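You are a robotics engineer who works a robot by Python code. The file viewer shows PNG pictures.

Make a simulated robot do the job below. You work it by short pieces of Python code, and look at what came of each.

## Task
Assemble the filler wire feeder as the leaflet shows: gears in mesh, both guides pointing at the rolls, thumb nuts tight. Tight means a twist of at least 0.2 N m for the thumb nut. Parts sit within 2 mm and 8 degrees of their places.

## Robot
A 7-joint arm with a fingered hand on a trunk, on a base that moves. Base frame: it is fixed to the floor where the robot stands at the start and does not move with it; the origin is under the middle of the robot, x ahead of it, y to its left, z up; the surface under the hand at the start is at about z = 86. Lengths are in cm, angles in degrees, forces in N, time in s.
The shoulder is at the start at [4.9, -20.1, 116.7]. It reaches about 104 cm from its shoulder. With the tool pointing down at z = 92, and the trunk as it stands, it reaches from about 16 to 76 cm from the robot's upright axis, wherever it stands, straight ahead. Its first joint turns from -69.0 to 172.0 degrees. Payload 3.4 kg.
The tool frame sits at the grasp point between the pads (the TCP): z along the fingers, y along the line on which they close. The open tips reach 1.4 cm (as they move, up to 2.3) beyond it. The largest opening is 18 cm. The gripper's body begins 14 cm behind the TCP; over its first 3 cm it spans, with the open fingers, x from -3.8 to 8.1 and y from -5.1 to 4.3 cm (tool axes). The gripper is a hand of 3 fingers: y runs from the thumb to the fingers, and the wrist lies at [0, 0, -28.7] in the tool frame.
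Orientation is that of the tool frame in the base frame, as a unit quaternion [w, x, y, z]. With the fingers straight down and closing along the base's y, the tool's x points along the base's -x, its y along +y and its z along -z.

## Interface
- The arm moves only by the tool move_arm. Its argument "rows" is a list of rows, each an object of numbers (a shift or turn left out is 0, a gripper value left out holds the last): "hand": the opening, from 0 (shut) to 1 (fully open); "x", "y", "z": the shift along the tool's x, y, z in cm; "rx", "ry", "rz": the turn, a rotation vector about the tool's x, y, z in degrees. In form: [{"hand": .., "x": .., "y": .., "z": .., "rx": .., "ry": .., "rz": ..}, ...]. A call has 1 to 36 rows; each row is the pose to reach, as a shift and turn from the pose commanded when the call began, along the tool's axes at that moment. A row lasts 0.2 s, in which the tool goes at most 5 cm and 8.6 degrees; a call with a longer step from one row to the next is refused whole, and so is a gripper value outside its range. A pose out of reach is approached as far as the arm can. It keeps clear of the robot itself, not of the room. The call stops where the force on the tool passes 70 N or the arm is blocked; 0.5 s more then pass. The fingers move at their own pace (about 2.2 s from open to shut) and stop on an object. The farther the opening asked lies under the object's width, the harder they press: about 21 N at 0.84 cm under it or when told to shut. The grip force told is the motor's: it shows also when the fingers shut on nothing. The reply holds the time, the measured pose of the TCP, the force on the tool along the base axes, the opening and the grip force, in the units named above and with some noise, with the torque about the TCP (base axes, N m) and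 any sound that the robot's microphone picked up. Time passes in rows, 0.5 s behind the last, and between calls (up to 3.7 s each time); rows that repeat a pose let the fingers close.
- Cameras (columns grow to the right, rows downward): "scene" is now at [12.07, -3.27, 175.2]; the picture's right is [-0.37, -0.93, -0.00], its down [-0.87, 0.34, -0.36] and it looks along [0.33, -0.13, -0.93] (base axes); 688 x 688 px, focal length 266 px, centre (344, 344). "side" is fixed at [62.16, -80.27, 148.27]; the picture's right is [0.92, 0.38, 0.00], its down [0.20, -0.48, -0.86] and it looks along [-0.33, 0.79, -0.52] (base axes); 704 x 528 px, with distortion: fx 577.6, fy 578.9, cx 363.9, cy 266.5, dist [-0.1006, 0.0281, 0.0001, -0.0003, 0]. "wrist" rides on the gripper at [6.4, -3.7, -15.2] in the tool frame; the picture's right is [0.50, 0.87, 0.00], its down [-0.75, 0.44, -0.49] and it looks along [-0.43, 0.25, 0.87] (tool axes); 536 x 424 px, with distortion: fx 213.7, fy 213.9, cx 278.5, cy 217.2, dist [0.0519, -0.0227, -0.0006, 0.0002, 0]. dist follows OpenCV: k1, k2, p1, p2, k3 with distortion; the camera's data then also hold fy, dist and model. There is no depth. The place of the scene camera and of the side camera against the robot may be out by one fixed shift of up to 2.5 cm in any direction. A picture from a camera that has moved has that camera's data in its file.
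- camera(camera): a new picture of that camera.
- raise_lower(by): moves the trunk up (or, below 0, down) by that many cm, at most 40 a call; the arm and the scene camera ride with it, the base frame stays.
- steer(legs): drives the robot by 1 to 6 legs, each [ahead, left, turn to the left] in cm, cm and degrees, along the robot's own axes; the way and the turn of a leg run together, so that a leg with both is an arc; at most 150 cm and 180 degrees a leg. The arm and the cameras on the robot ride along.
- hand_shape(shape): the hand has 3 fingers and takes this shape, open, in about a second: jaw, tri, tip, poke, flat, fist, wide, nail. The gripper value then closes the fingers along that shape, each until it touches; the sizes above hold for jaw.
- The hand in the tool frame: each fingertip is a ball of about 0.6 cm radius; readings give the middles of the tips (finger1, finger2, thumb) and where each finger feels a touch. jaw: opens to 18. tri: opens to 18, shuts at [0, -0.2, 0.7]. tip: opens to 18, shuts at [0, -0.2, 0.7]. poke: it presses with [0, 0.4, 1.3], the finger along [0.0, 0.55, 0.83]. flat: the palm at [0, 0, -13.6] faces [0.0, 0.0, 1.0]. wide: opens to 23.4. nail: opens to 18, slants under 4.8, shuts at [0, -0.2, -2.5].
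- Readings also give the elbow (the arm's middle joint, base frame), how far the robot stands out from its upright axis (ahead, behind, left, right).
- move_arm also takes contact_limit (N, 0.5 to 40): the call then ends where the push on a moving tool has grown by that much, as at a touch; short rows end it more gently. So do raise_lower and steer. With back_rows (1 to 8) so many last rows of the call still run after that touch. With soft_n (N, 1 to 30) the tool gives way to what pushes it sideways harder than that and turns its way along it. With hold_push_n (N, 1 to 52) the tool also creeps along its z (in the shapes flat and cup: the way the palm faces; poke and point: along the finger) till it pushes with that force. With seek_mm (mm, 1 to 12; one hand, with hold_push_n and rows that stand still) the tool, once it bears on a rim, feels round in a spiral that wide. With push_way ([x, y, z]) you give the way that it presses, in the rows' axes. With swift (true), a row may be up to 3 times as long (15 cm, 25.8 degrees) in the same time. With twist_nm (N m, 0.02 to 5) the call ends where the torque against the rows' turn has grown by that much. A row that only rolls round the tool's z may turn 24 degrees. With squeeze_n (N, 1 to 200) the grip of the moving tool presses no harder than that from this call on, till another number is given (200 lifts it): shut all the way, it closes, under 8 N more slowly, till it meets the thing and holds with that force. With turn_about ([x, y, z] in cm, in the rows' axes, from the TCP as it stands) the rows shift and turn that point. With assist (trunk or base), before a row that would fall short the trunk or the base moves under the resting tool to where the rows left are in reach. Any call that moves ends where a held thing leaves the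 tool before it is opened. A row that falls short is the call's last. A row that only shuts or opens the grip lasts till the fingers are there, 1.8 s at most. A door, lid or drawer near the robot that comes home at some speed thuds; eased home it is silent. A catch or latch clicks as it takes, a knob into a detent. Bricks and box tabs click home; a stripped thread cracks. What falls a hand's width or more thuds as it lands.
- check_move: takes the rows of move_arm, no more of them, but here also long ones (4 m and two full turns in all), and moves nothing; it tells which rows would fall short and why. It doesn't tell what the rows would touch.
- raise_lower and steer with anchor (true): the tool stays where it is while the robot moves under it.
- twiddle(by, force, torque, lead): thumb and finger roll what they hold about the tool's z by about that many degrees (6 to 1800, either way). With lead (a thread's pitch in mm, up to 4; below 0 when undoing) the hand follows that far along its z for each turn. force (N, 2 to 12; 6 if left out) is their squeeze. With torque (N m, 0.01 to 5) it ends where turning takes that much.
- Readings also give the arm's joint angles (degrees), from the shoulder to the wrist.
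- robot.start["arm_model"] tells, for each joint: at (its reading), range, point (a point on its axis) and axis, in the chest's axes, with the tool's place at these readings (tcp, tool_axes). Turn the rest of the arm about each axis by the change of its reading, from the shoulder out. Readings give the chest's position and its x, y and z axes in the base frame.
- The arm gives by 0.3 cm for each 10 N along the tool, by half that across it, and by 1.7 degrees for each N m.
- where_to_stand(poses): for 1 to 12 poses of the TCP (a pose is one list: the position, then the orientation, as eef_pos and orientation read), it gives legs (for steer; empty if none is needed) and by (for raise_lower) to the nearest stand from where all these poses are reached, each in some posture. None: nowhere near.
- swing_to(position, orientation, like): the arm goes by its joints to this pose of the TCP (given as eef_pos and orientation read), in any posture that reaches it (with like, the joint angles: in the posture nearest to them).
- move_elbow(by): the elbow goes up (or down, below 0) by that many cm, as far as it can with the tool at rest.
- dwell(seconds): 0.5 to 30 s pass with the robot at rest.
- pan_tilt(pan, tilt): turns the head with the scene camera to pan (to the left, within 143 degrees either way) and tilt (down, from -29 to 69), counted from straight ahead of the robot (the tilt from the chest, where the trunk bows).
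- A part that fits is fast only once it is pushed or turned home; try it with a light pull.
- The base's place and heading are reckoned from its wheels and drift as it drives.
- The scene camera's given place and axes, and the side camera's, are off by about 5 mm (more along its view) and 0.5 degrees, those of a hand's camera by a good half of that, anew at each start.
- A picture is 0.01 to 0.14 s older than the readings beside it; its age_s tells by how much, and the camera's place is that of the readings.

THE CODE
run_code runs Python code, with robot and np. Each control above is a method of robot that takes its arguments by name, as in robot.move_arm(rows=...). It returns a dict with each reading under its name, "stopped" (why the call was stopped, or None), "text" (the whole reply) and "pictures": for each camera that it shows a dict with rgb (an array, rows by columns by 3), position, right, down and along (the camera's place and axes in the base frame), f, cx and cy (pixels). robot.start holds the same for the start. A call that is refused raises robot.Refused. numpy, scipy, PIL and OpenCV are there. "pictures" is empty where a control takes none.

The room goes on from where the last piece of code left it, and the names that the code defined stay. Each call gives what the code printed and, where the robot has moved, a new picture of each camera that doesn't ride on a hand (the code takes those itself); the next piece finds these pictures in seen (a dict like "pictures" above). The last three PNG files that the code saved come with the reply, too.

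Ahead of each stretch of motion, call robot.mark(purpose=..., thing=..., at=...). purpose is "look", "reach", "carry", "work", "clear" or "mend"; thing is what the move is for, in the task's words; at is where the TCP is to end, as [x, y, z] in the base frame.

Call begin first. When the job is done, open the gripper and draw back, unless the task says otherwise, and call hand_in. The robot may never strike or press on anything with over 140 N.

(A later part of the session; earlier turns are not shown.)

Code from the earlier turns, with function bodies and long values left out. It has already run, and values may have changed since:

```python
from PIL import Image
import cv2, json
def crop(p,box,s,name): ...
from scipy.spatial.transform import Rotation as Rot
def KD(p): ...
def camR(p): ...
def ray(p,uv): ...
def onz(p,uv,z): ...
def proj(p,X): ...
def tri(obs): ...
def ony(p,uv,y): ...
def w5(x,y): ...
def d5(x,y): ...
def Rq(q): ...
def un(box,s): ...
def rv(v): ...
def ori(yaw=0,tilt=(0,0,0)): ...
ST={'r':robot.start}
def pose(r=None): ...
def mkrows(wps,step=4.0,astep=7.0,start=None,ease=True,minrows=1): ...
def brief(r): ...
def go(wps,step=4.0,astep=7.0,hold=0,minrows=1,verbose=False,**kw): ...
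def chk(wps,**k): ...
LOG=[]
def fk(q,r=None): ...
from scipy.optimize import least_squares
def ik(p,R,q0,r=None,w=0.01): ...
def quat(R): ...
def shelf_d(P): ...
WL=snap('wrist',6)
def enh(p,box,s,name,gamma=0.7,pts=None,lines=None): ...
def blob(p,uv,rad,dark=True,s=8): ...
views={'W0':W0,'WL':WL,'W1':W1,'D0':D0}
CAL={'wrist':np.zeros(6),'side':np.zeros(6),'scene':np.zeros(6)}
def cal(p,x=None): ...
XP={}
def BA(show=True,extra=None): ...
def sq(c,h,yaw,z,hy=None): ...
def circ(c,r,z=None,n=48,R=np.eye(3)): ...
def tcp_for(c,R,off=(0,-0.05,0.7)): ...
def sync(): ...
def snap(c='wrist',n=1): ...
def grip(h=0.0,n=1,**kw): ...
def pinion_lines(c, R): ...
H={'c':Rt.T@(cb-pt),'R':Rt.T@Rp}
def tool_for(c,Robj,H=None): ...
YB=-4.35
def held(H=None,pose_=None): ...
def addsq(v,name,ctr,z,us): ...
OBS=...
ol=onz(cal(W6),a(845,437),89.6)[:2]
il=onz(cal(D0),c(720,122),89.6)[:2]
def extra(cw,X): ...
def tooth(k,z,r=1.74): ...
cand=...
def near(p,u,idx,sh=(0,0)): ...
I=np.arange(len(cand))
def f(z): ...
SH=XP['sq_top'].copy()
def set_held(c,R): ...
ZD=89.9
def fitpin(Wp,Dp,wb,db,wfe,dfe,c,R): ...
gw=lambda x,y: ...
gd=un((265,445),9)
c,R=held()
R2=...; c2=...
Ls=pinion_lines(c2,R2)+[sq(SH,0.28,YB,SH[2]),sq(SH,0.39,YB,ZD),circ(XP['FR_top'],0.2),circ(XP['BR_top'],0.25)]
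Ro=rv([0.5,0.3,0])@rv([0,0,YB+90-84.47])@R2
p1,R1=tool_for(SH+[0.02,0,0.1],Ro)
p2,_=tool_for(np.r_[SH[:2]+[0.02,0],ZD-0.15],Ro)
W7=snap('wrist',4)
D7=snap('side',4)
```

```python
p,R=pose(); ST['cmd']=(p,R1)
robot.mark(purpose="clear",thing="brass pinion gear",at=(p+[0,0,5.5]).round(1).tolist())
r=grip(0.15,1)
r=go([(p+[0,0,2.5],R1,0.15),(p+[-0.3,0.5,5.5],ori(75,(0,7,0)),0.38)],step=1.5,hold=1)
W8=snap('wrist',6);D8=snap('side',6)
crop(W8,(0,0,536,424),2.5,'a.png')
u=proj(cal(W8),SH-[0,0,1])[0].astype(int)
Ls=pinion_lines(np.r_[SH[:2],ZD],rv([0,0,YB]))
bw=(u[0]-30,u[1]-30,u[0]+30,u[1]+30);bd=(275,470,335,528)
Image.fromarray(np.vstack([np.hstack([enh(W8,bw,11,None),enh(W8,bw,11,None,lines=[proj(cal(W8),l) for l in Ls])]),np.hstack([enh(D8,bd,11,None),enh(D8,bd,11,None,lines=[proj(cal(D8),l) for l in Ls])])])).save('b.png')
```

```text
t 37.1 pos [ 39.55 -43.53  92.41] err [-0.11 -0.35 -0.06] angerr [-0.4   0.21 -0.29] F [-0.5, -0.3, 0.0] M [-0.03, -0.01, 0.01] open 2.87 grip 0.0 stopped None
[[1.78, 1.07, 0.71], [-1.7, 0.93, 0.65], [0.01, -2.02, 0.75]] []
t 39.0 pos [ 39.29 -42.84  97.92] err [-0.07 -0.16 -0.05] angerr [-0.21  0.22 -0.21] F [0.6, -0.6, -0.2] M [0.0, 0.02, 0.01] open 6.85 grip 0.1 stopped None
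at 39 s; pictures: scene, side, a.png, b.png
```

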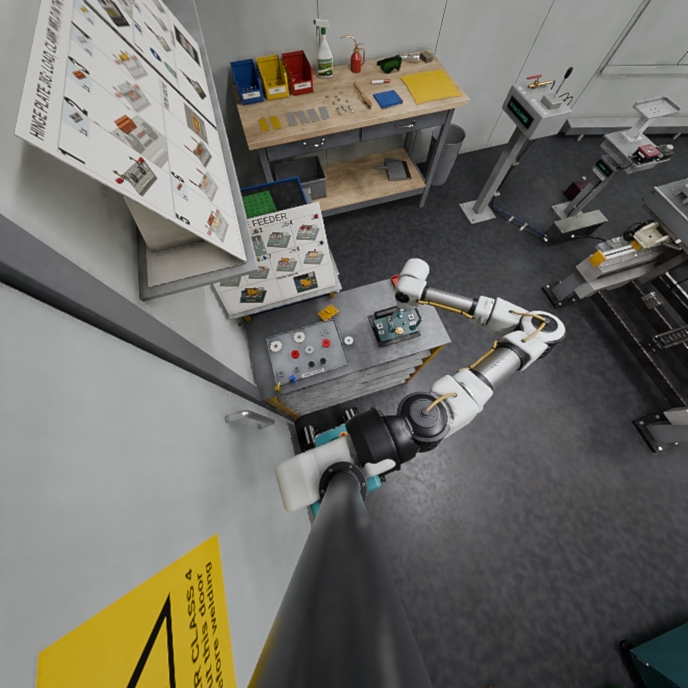

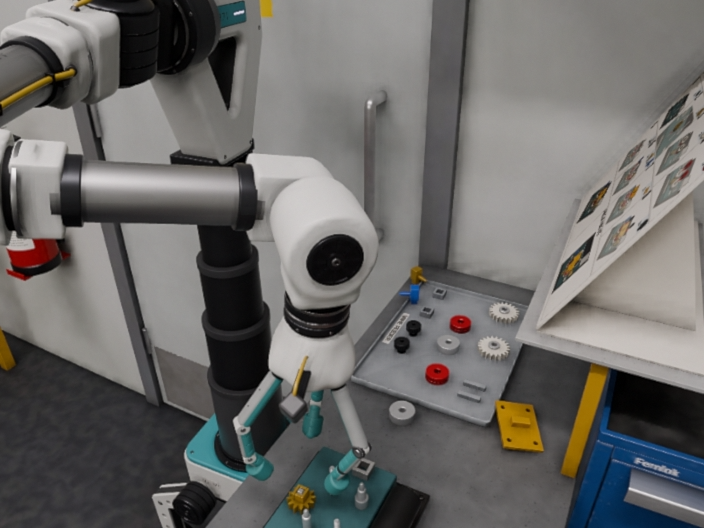

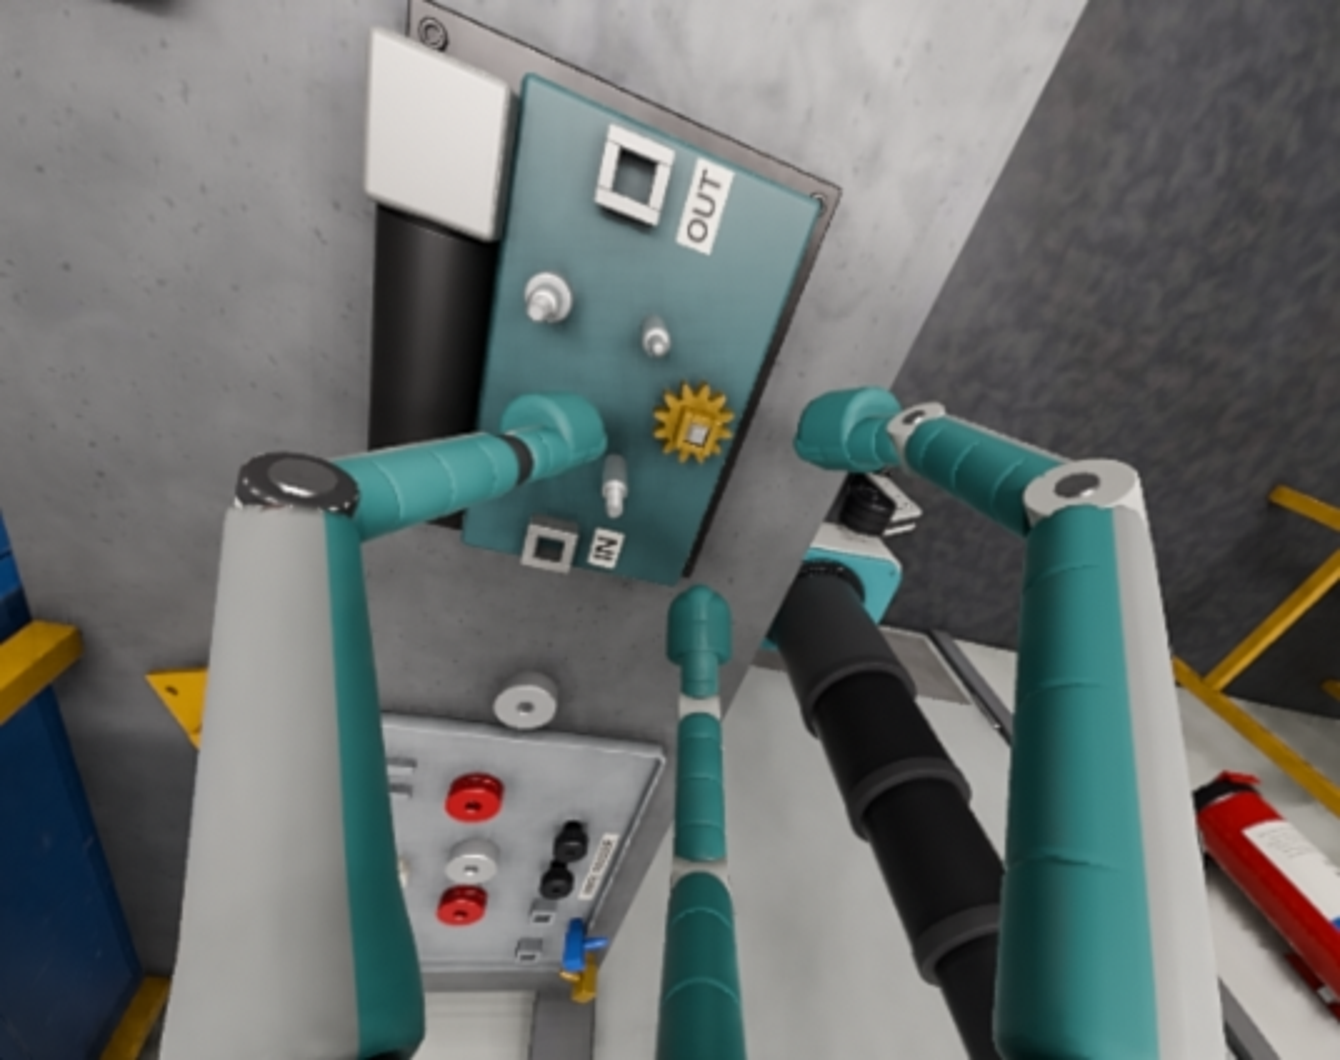

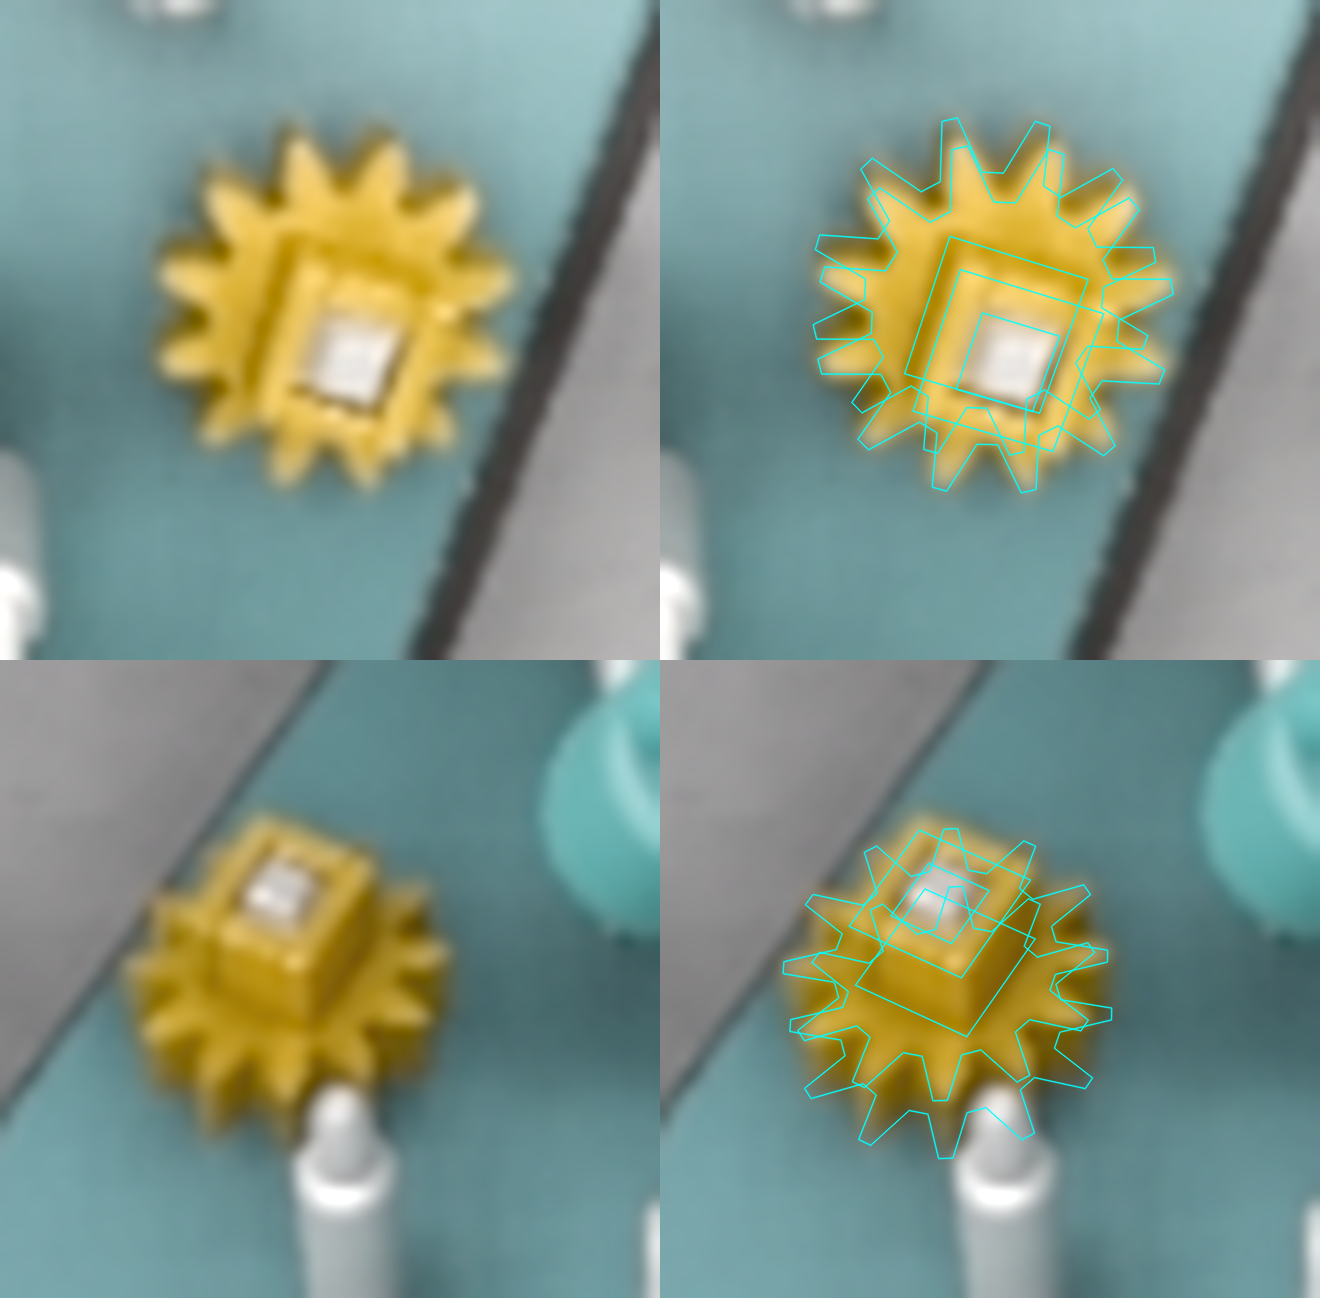

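```python
wl=cal(WL); gl=lambda x,y:(535-((x+.5)/2.5-.5),423-((y+.5)/2.5-.5))
print('shelf edge',[onz(wl,gl(*u),106.5).round(1).tolist() for u in [(303,487),(650,505),(1020,520)]])
print('rim back',[onz(wl,gl(*u),87.1).round(1).tolist() for u in [(485,724),(660,735),(900,752)]])
print('rim left',[onz(wl,gl(*u),87.1).round(1).tolist() for u in [(470,745),(420,900),(362,1055)]])
print('rim right',[onz(wl,gl(*u),87.1).round(1).tolist() for u in [(908,765),(965,930),(1005,1055)]])
G1=XP['gear1'].copy()
robot.mark(purpose="reach",thing="first white gear",at=[G1[0].round(1),G1[1].round(1),88.0])
wps=[((43,-26,97.5),ori(52),0.37),((50,-8,95),ori(32),0.37),((G1[0]-0.3,G1[1],91.5),ori(26),0.37)]
chk(wps)
```

```text
shelf edge [[62.3, 20.7, 106.5], [60.4, -0.7, 106.5], [59.0, -21.7, 106.5]]
rim back [[58.7, 11.9, 87.1], [57.8, -1.7, 87.1], [56.6, -19.4, 87.1]]
rim left [[57.0, 12.5, 87.1], [47.3, 12.9, 87.1], [40.7, 13.5, 87.1]]
rim right [[55.6, -19.5, 87.1], [45.9, -18.8, 87.1], [40.7, -18.3, 87.1]]
13 every row is in reach
fingertips at the last pose, as now bent (base frame): [[49.4, -1.7, 90.6], [55.7, 1.4, 90.6], [55.2, -5.7, 90.6]]
at 39 s; pictures: scene, side
```

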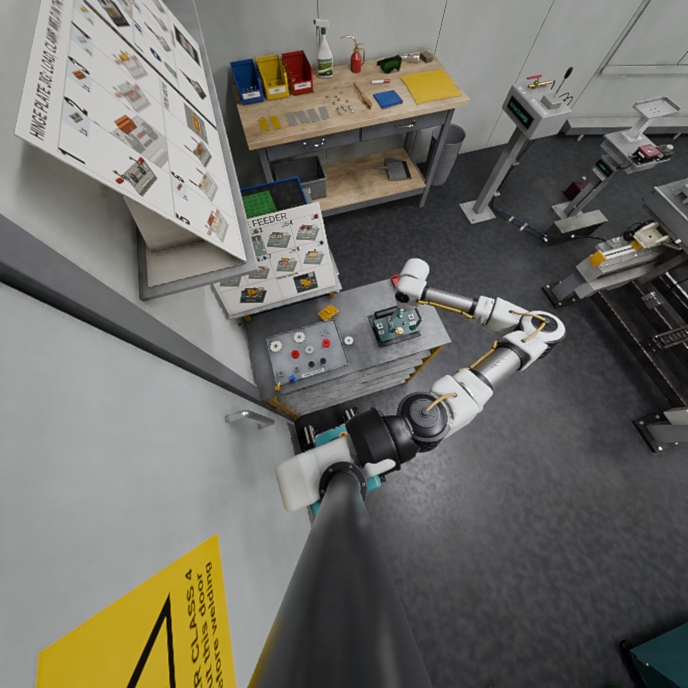

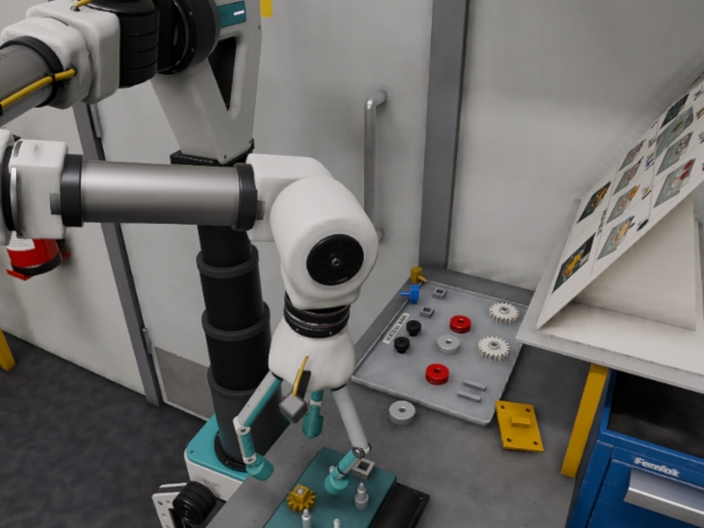

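```python
r=go(wps,hold=1); print(r['joint angles'],r['elbow'])
W9=snap('wrist',6);D9=snap('side',4)
def gear_lines(c,yaw,R=np.eye(3),th=0.8):
    t=[]
    for k in range(20):
        for da,rr in ((-5.5,2.2),(-1.6,2.75),(1.6,2.75),(5.5,2.2)): t.append([rr*np.cos(np.radians(18*k+da+yaw)),rr*np.sin(np.radians(18*k+da+yaw)),0])
    t=np.array(t+t[:1]); return [c+t@R.T]
def samp(p,X,ch=None):
    u=proj(cal(p),X.reshape(-1,3)).astype(np.float32).reshape(X.shape[:-1]+(2,))
    if u.ndim==2: u=u[None]
    return cv2.remap(p['rgb'].astype(np.float32),u[...,0],u[...,1],cv2.INTER_CUBIC)
def topview(p,c,half,z,ppc=60):
    # rows: +x up, columns: +y to the left
    n=int(half*ppc); s=np.arange(-n,n+1)/ppc; A,B=np.meshgrid(s,s)
    X=np.stack([c[0]-B,c[1]-A,np.full_like(A,z)],-1); return np.clip(samp(p,X),0,255).astype(np.uint8)
crop(W9,(0,0,536,424),2.5,'a.png')
Image.fromarray(topview(W9,G1,6,87.4,80)).save('b.png')
```

```text
t 42.2 pos [53.61 -1.9  91.15] err [ 0.3  -0.11 -0.35] angerr [-0.16  0.2  -0.1 ] F [0.3, -0.2, 0.0] M [-0.02, 0.04, 0.01] open 6.67 grip 0.2 stopped None
[70.3, 25.6, -91.1, 101.7, 70.4, -84.6, -38.7] [35.98, -33.7, 124.81]
at 42 s; pictures: scene, side, a.png, b.png
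```

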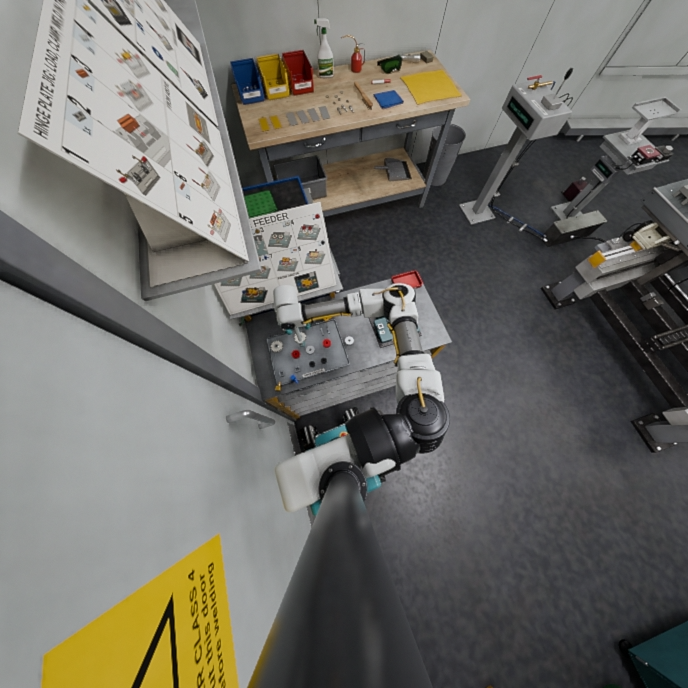

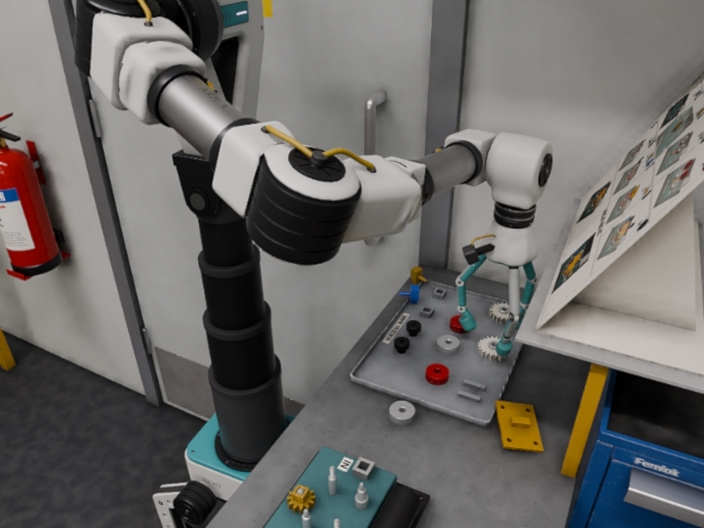

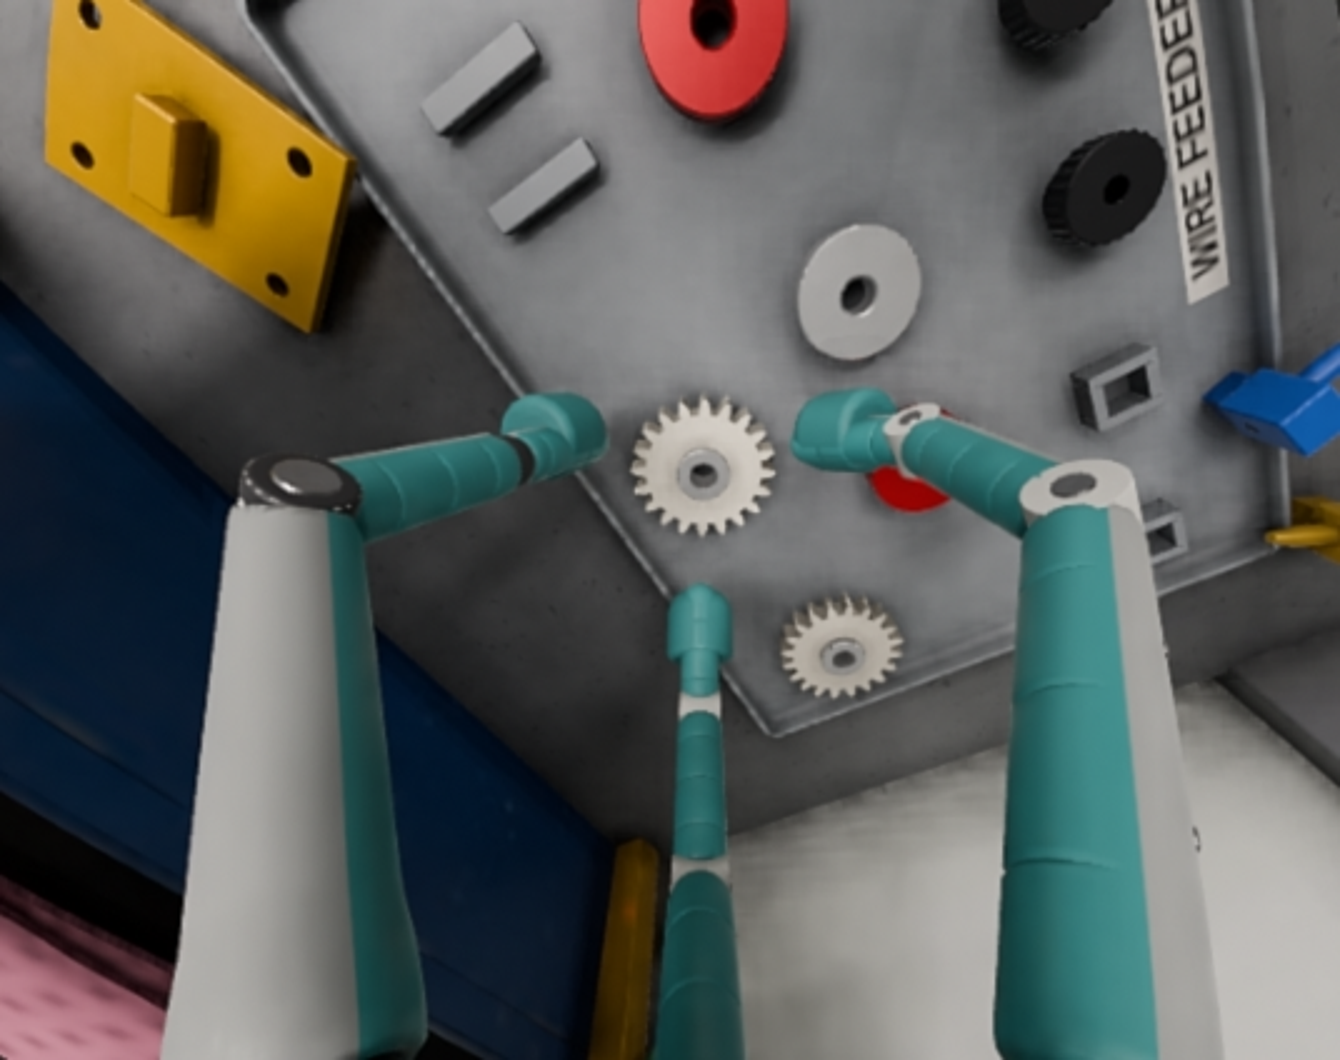

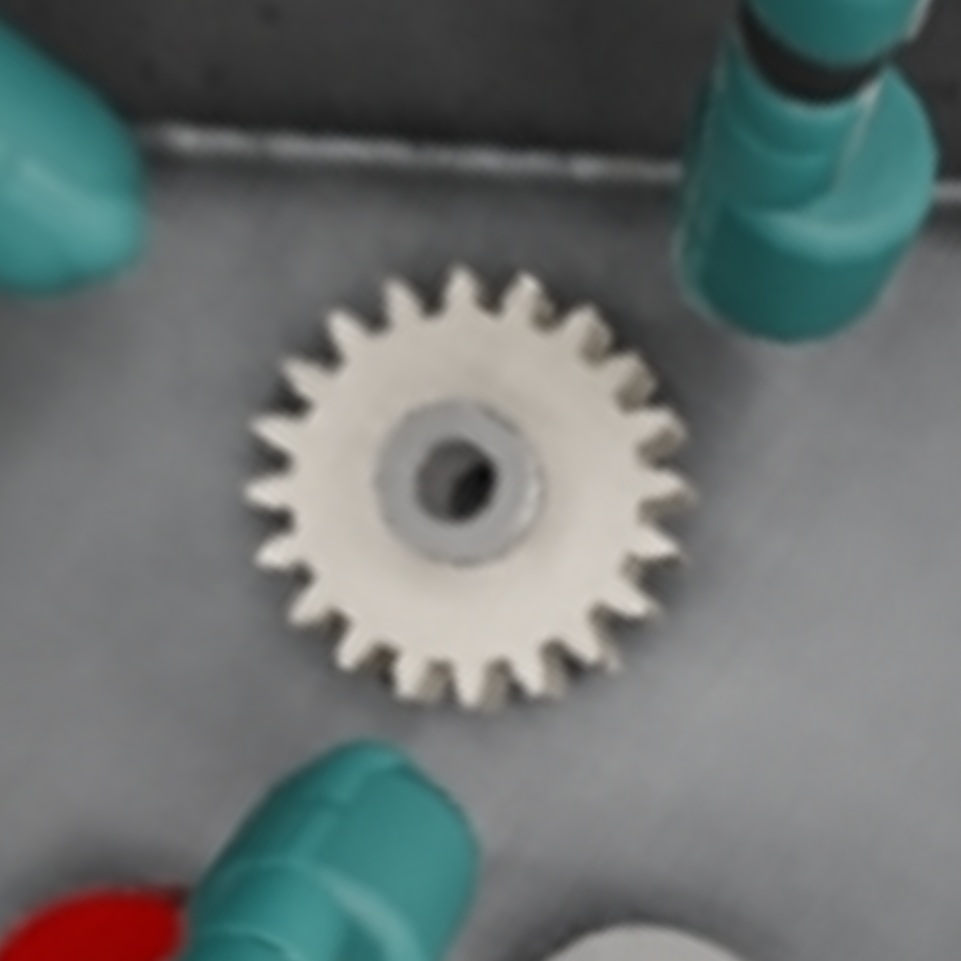

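```python
# nominal camera mount in the tool frame (mean over the pictures so far)
wv=[q for q in LOG if q['cam']=='wrist']
MC=np.array([6.35,-3.667,-15.12]); MR=Rot.from_matrix([q['tool'][1].T@camR(q) for q in wv]).mean().as_matrix()
print(np.mean([q['tool'][1].T@(q['position']-q['tool'][0]) for q in wv],0),np.std([q['tool'][1].T@(q['position']-q['tool'][0]) for q in wv],0))
MC=np.median([q['tool'][1].T@(q['position']-q['tool'][0]) for q in wv],0); print(MC)
def tool_from(p):
    R=camR(p)@MR.T; return p['position']-R@MC,R
def resync(p):
    a,Ra=tool_from(p); b,Rb=p['tool']
    ST['cmd']=((a+b)/2,Rot.from_matrix([Ra,Rb]).mean().as_matrix()); print('tool',a,b)
views['W9']=W9;views['W8']=W8
def addblobs(vn,names,rads=0.72):
    p=views[vn]; T_=[]
    for k in names:
        q=cal(p);u=proj(q,XP[k])[0]; dist=(XP[k]-q['position'])@q['along']; u2=blob(p,u,max(3,(0.55 if k[0]=='h' and k!='hold' else rads)*p['f']/dist*1.25)); OBS.append((vn,k,u2))
        x,y=u2.round().astype(int); x=np.clip(x,16,519);y=np.clip(y,16,407); T_.append(enh(p,(x-16,y-16,x+16,y+16),5,None,pts=u2))
    return np.hstack(T_)
f_=un((0,0),2.5)
OBS+=[('W9','gear1',f_(703,474)),('W9','gear2',f_(843,658)),('W9','roll_in',f_(858,295)),('W9','red1',f_(713,21)),('W9','hold',f_(1127,391))]
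A=addblobs('W9',['h1','h2','h3','h4','nut2']);B=addblobs('W8',['red1','red2','roll_out','h3','roll_in'])
w8=cal(W8)
T_=[]
for vn,ks in (('W9',['gear1','gear2','roll_in','red1','hold']),):
    for o in OBS:
        if o[0]==vn and o[1] in ks:
            x,y=np.round(o[2]).astype(int);y=max(y,16); T_.append(enh(W9,(x-16,y-16,x+16,y+16),5,None,pts=np.array(o[2])))
Image.fromarray(np.vstack([A,B,np.hstack(T_)])).save('a.png')
enh(W8,(200,40,310,235),6,'b.png',gamma=1.2)
```

```text
[  6.38  -3.67 -15.16] [0.07 0.09 0.07]
[  6.36  -3.65 -15.15]
at 42 s; pictures: a.png, b.png
```

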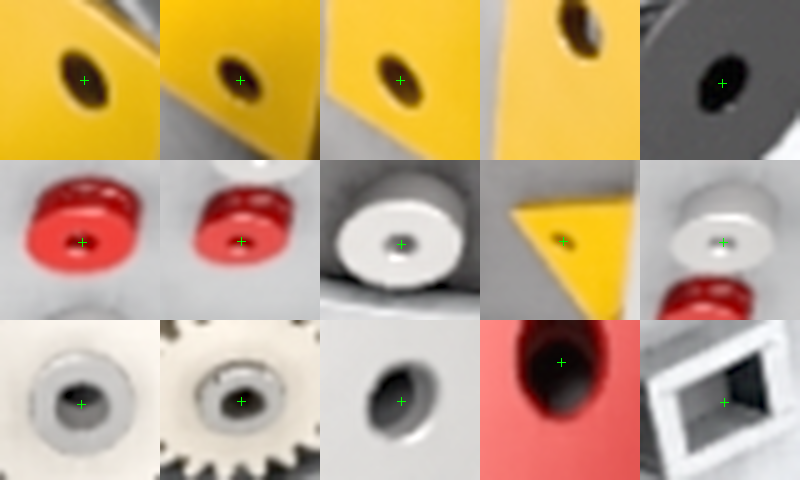

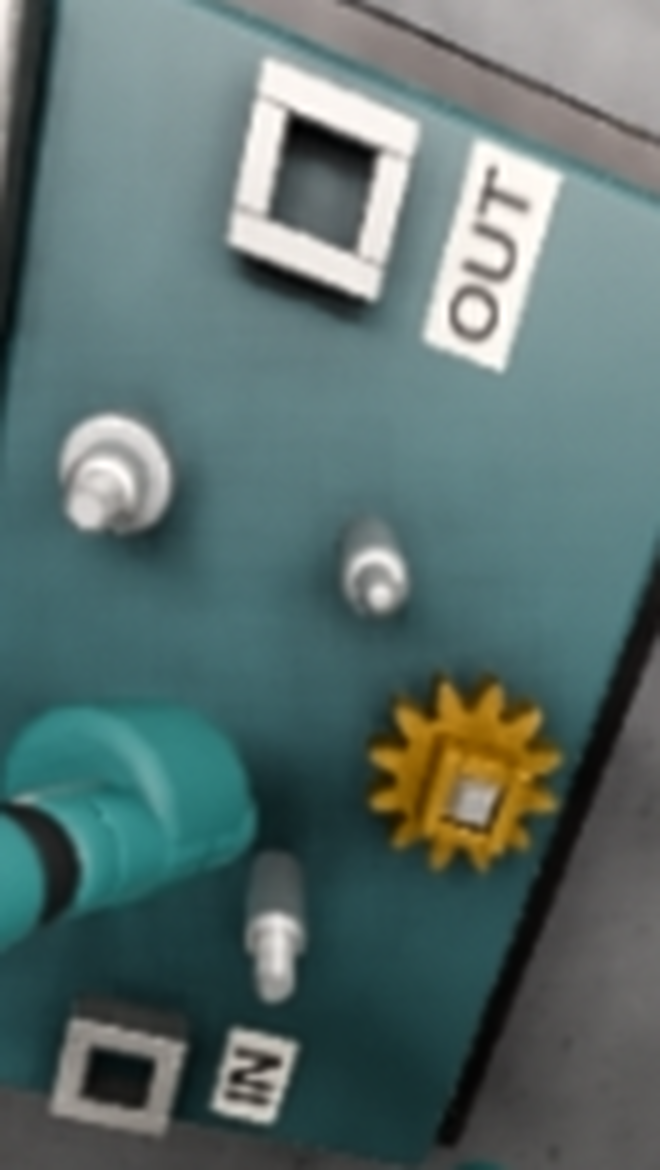

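```python
OBS=[o for o in OBS if not(o[0]=='W9' and o[1] in('h4','red1'))]
OBS.append(('W9','red1',(284.8,8.2)))
b=un((200,40),6)
OBS+=[('W8','BR_top',b(88,510)),('W8','BRc',b(117,474)),('W8','FR_top',b(379,597)),('W8','FRs',b(375,579)),('W8','FL_top',b(274,985)),('W8','FLs',b(275,936)),('W8','sq_top',b(475,798)),('W8','IN',b(119,1076))]
addsq('W8','OUT',(42.9,-50.8),91,[b(265,57),b(421,123),b(378,303),b(225,241)])
addsq('W8','IN',(43.95,-36.1),91,[b(72,1017),b(187,1038),b(165,1136),b(50,1113)])
addsq('W8','OL',ol,89.9,[b(473,138),b(563,177),b(504,374),b(423,340)]);addsq('W8','IL',il,89.9,[b(231,1026),b(299,1039),b(277,1124),b(211,1109)])
import inspect
def BA(show=True,extra=None):
    names=sorted({o[1] for o in OBS if sum(1 for o2 in OBS if o2[1]==o[1])>1}); obs=[o for o in OBS if o[1] in names]
    X=np.array([tri([(cal(views[v]),u) for v,k2,u in obs if k2==k])[0] for k in names]); vs=sorted({o[0] for o in obs}); wv=[v for v in vs if views[v]['cam']=='wrist']
    idx={v:[i for i,o in enumerate(obs) if o[0]==v] for v in vs}; ki=np.array([names.index(o[1]) for o in obs]); U=np.array([o[2] for o in obs],float)
    def f(z,ret=False):
        cw,cs=z[:6],z[6:12]; dv=z[12:12+6*len(wv)].reshape(-1,6); Xs=z[12+6*len(wv):].reshape(-1,3); res=np.zeros((len(obs),2))
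        for v in vs:
            p=views[v]; q=cal(p,cw+dv[wv.index(v)] if p['cam']=='wrist' else cs); res[idx[v]]=proj(q,Xs[ki[idx[v]]])-U[idx[v]]
        if ret: return res
        ex=extra(cw,dict(zip(names,Xs))) if extra else []
        return np.r_[res.ravel()/0.3,cw[:3]/0.3,cw[3:]/0.3,cs[:3]/1.0,cs[3:]/0.5,(dv[:,:3]/0.06).ravel(),(dv[:,3:]/0.1).ravel(),ex]
    s=least_squares(f,np.r_[CAL['wrist'],CAL['side'],np.zeros(6*len(wv)),X.ravel()],loss='soft_l1',f_scale=2)
    z=s.x; CAL['wrist']=z[:6];CAL['side']=z[6:12]; XP.update(dict(zip(names,z[12+6*len(wv):].reshape(-1,3))))
    res=f(z,True); sd=np.sqrt(np.diag(np.linalg.pinv(s.jac.T@s.jac)))
    print('wrist',z[:6],'sd',sd[:6],'side',z[6:12],'rms',np.sqrt((res**2).mean()))
    for i,v in enumerate(wv): print('  ',v,z[12+6*i:18+6*i])
    for o,e in zip(obs,res):
        if np.hypot(*e)>0.8: print('  big',o[0],o[1],e)
    if show:
        print({k:XP[k].round(2).tolist() for k in names})
BA(extra=extra)
def gearfit(p,c,z,N=20,rr=(2.3,2.6),mask=None,fitc=True):
    th=np.radians(np.arange(0,360,1.0)); rs=np.linspace(rr[0],rr[1],6)
    def amp(d):
        X=np.stack([c[0]+d[0]+rs[:,None]*np.cos(th),c[1]+d[1]+rs[:,None]*np.sin(th),np.full((6,360),z)],-1)
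        Im=samp(p,X); g=Im[...,0].mean(0); ok=(Im[...,1]-Im[...,0]).max(0)<(12 if mask else 999)
        if mask: ok=cv2.erode(ok.astype(np.uint8)[None],np.ones((1,9),np.uint8))[0]>0
        if mask is not None and not isinstance(mask,bool): ok&=mask(np.degrees(th))
        g=g-np.convolve(np.r_[g,g,g],np.ones(360//N)/(360//N),'same')[360:720]
        return (g*np.exp(1j*N*th))[ok].mean()
    d=np.zeros(2)
    if fitc:
        from scipy.optimize import minimize
        d=min((minimize(lambda d:-abs(amp(d)),d0,method='Nelder-Mead',options=dict(xatol=2e-3,fatol=1e-2,initial_simplex=np.array([d0,d0+[.05,0],d0+[0,.05]]))) for d0 in [np.zeros(2)]),key=lambda s:s.fun).x
    A=amp(d); return np.array(c[:2])+d,np.degrees(np.angle(A))/N%(360/N),abs(A)
for z in (87.3,87.5): print('gear1',gearfit(W9,(53.54,-1.59),z),'gear2',gearfit(W9,XP['gear2'],z))
print('pinion',gearfit(W8,XP['sq_top'],90.95,12,(1.3,1.6)),gearfit(D8,XP['sq_top'],90.95,12,(1.3,1.6)))
```

```text
wrist [-0.17 -0.15  0.09 -0.04 -0.07 -0.23] sd [0.08 0.13 0.17 0.09 0.09 0.11] side [-0.02 -0.45 -0.61 -0.16  0.05 -0.29] rms 0.19250989604173602
   W0 [ 0.    0.04 -0.03 -0.01 -0.05 -0.06]
   W1 [ 0.02 -0.01 -0.04  0.03 -0.01  0.01]
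   W6 [ 0.04 -0.07  0.06 -0.08  0.05 -0.06]
   W8 [-0.03  0.04  0.06  0.04  0.07  0.06]
   W9 [-0.07 -0.01 -0.03  0.02 -0.08 -0.  ]
   WL [ 0.03 -0.    0.01 -0.01  0.01  0.03]
  big W8 sq_top [0.01 0.89]
{'BL_bot': [45.68, -40.74, 89.78], 'BL_top': [45.64, -40.7, 93.62], 'BLc': [45.66, -40.74, 91.18], 'BR_top': [45.24, -46.67, 94.43], 'BRc': [45.24, -46.71, 91.19], 'FL_bot': [41.77, -40.47, 89.9], 'FL_top': [41.77, -40.44, 94.37], 'FLs': [41.77, -40.45, 92.59], 'FR_top': [41.34, -46.4, 93.6], 'FRs': [41.36, -46.44, 92.65], 'ILmm': [40.67, -36.95, 89.78], 'ILmp': [40.72, -34.77, 89.66], 'ILpm': [42.02, -37.06, 89.79], 'ILpp': [42.14, -34.99, 89.8], 'IN': [43.98, -36.2, 91.04], 'INmm': [42.87, -37.18, 90.91], 'INmp': [42.99, -34.97, 90.93], 'INpm': [44.98, -37.31, 90.92], 'INpp': [45.15, -35.13, 90.94], 'OLmm': [39.57, -52.04, 89.53], 'OLmp': [39.8, -49.39, 89.79], 'OLpm': [40.95, -52.1, 89.79], 'OLpp': [41.13, -49.5, 89.79], 'OUTmm': [41.85, -51.93, 90.92], 'OUTmp': [41.97, -49.8, 90.92], 'OUTpm': [43.96, -52.07, 90.93], 'OUTpp': [44.15, -49.96, 90.93], 'blueN': [33.89, 5.53, 88.35], 'blueT': [36.58, 6.56, 89.85], 'brassN': [37.07, 12.25, 88.01], 'brassT': [34.56, 13.66, 89.36], 'corner_BL': [47.99, -35.02, 89.72], 'corner_FL': [37.39, -34.18, 89.5], 'gear1': [53.54, -1.79, 87.65], 'gear2': [53.18, 9.14, 87.66], 'h1': [57.82, -15.83, 87.63], 'h2': [61.41, -14.46, 87.05], 'h3': [63.49, -20.07, 86.61], 'h4': [59.89, -21.47, 87.22], 'hold': [39.91, 3.86, 87.38], 'nut1': [39.13, -7.86, 88.45], 'nut2': [39.47, -2.69, 88.46], 'pin': [38.08, 17.99, 88.04], 'red1': [46.57, -11.85, 87.61], 'red2': [46.64, 2.39, 87.62], 'roll_in': [46.18, -4.07, 87.62], 'roll_out': [44.1, -21.65, 87.25], 'screw': [51.36, -34.99, 86.86], 'sq_top': [38.91, -43.29, 92.07]}
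gear1 (array([53.48, -1.69]), np.float64(1.3520768242880385), np.float64(30.672998821790035)) gear2 (array([53.12,  9.26]), np.float64(1.7716458761388527), np.float64(24.099120383623468))
gear1 (array([53.44, -1.76]), np.float64(1.3462545932482572), np.float64(30.508441822773033)) gear2 (array([53.08,  9.07]), np.float64(1.765856747831667), np.float64(23.995443385728983))
pinion (array([ 38.96, -43.32]), np.float64(26.515307054842303), np.float64(22.552761000195066)) (array([ 39.  , -43.36]), np.float64(26.253198592325454), np.float64(11.681505463319382))
at 42 s; pictures: none, as the robot has not moved
```

```python
resync(W9)
G1=np.array([53.46,-1.73]); Rg=ori(22.4)
robot.mark(purpose="reach",thing="first white gear",at=[53.5,-1.7,87.6])
r=go([(np.r_[G1,89.3],Rg,0.35)],step=1.0)
r=go([(np.r_[G1,87.35],Rg)],step=0.3,contact_limit=3,verbose=True)
W10=snap('wrist',4);D10=snap('side',4)
Image.fromarray(np.hstack([enh(W10,(190,140,370,290),4,None,gamma=1),enh(D10,(460,300,535,375),8,None)])).save('a.png')
```

```text
tool [53.4  -1.86 91.25] [53.61 -1.9  91.15]
t 43.4 pos [53.27 -1.81 89.43] err [-0.19 -0.08  0.13] angerr [-0.07 -0.25 -0.25] F [0.0, 0.0, 0.1] M [0.02, 0.0, 0.0] open 6.14 grip 0.1 stopped None
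t 44.9 pos [53.34 -1.94 88.81] err [-0.12 -0.21  1.46] angerr [-0.2  -0.16 -0.14] F [0.0, 0.2, 1.0] M [-0.07, -0.02, 0.0] open 6.13 grip 0.0 stopped stopped in row 5: the force on the tool changed by as much as was asked; the commanded pose now lies on the row's line, as far along as the tool got
time_s: 44.9
eef_pos: [53.34, -1.94, 88.81]
orientation: [0.001, -0.193, 0.981, -0.002]
contact_force: [0.0, 0.2, 1.0]
moment: [-0.07, -0.02, 0.0]
opening: 6.13
finger_force: 0.0
shape: tip
fingertips: [[3.2, 1.94, 0.81], [-3.32, 1.94, 0.79], [-0.05, -3.67, 0.72]]
touch: [-, -, [0.31, -3.96, 1.47]]
joint angles: [68.5, 25.0, -92.7, 100.0, 68.0, -82.3, -35.1]
elbow: [35.71, -33.53, 123.81]
joints allow a turn about the tool's z of: [240.0, -140.0]
trunk travel left (down, up): [-47.8, 6.4]
robot x, y, heading: [0.23, -0.25, 0.2]
stands out: [58.8, 25.5, 23.8, 40.3]
chest position: [0.33, -0.45, 137.22]
chest axes: [[1.0, 0.0, -0.0051], [0.0, 1.0, 0.0029], [0.0051, -0.0029, 1.0]]
head pan, tilt: [-21.5, 68.8]
stopped in row 5: the force on the tool changed by as much as was asked; the commanded pose now lies on the row's line, as far along as the tool got
at 45 s; pictures: scene, side, a.png
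```

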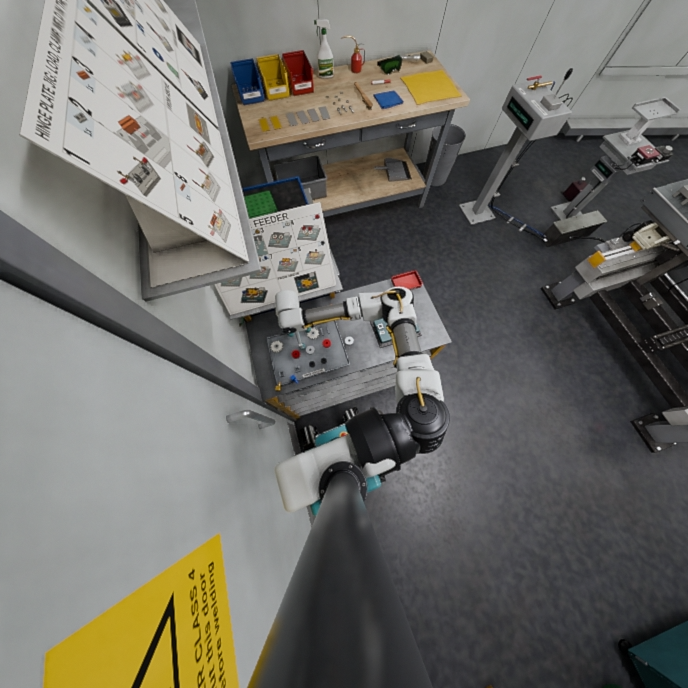

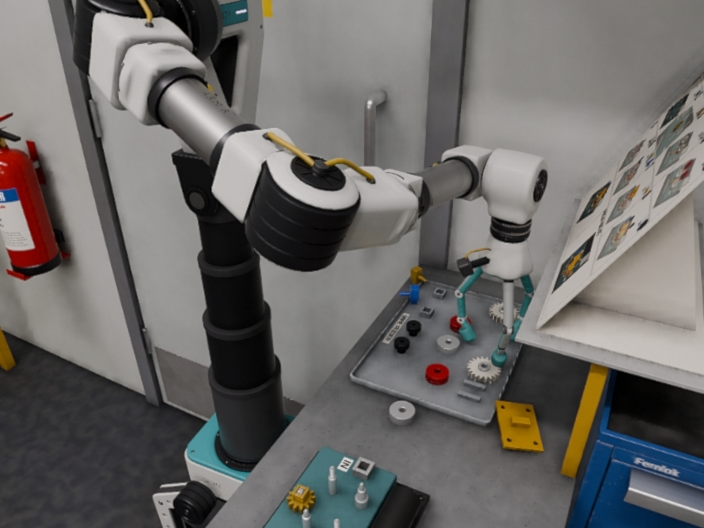

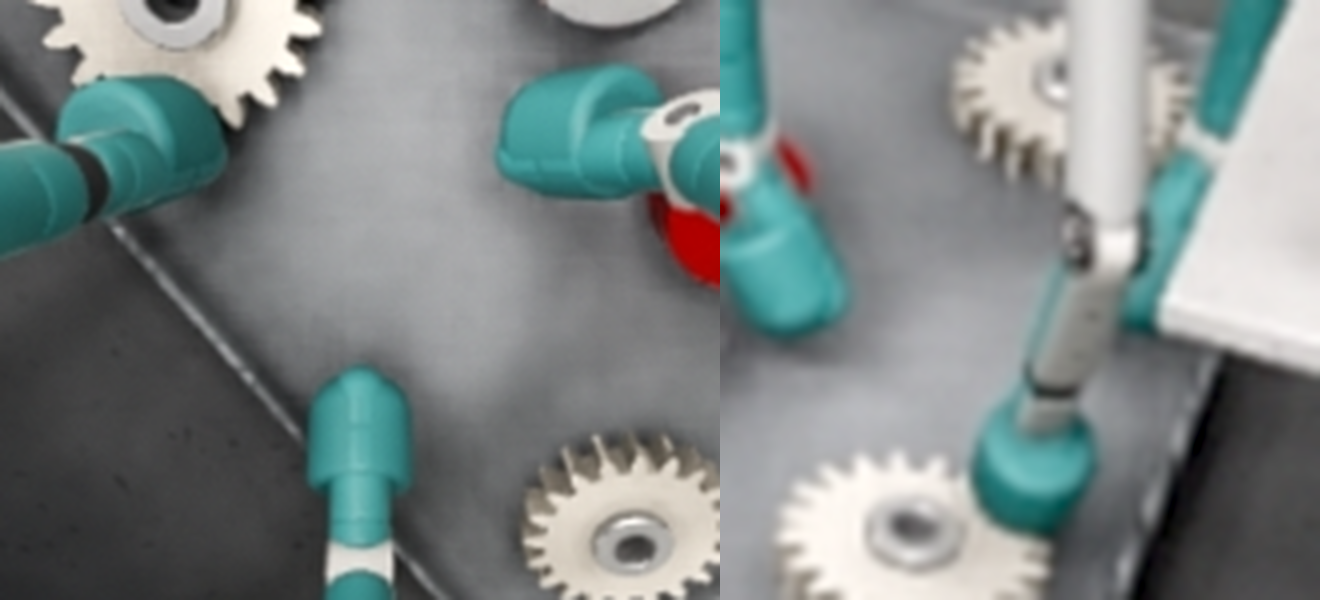

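```python
crop(W10,(0,0,536,424),2.5,'a.png')
Image.fromarray(np.hstack([enh(D8,(390,255,560,460),4,None,gamma=1),enh(D10,(390,255,560,460),4,None,gamma=1)])).save('b.png')
u=un((460,300),8)(912-720,526); v=un((190,140),4)(172,0)
print(tri([(cal(D10),u),(cal(W10),v)]))
Image.fromarray(topview(W10,(53,-5,0),8,87.3,60)).save('c.png')
```

```text
(array([53.28, -7.68, 87.62]), [0.13707572518317637, 0.1370757251831706])
at 45 s; pictures: a.png, b.png, c.png
```

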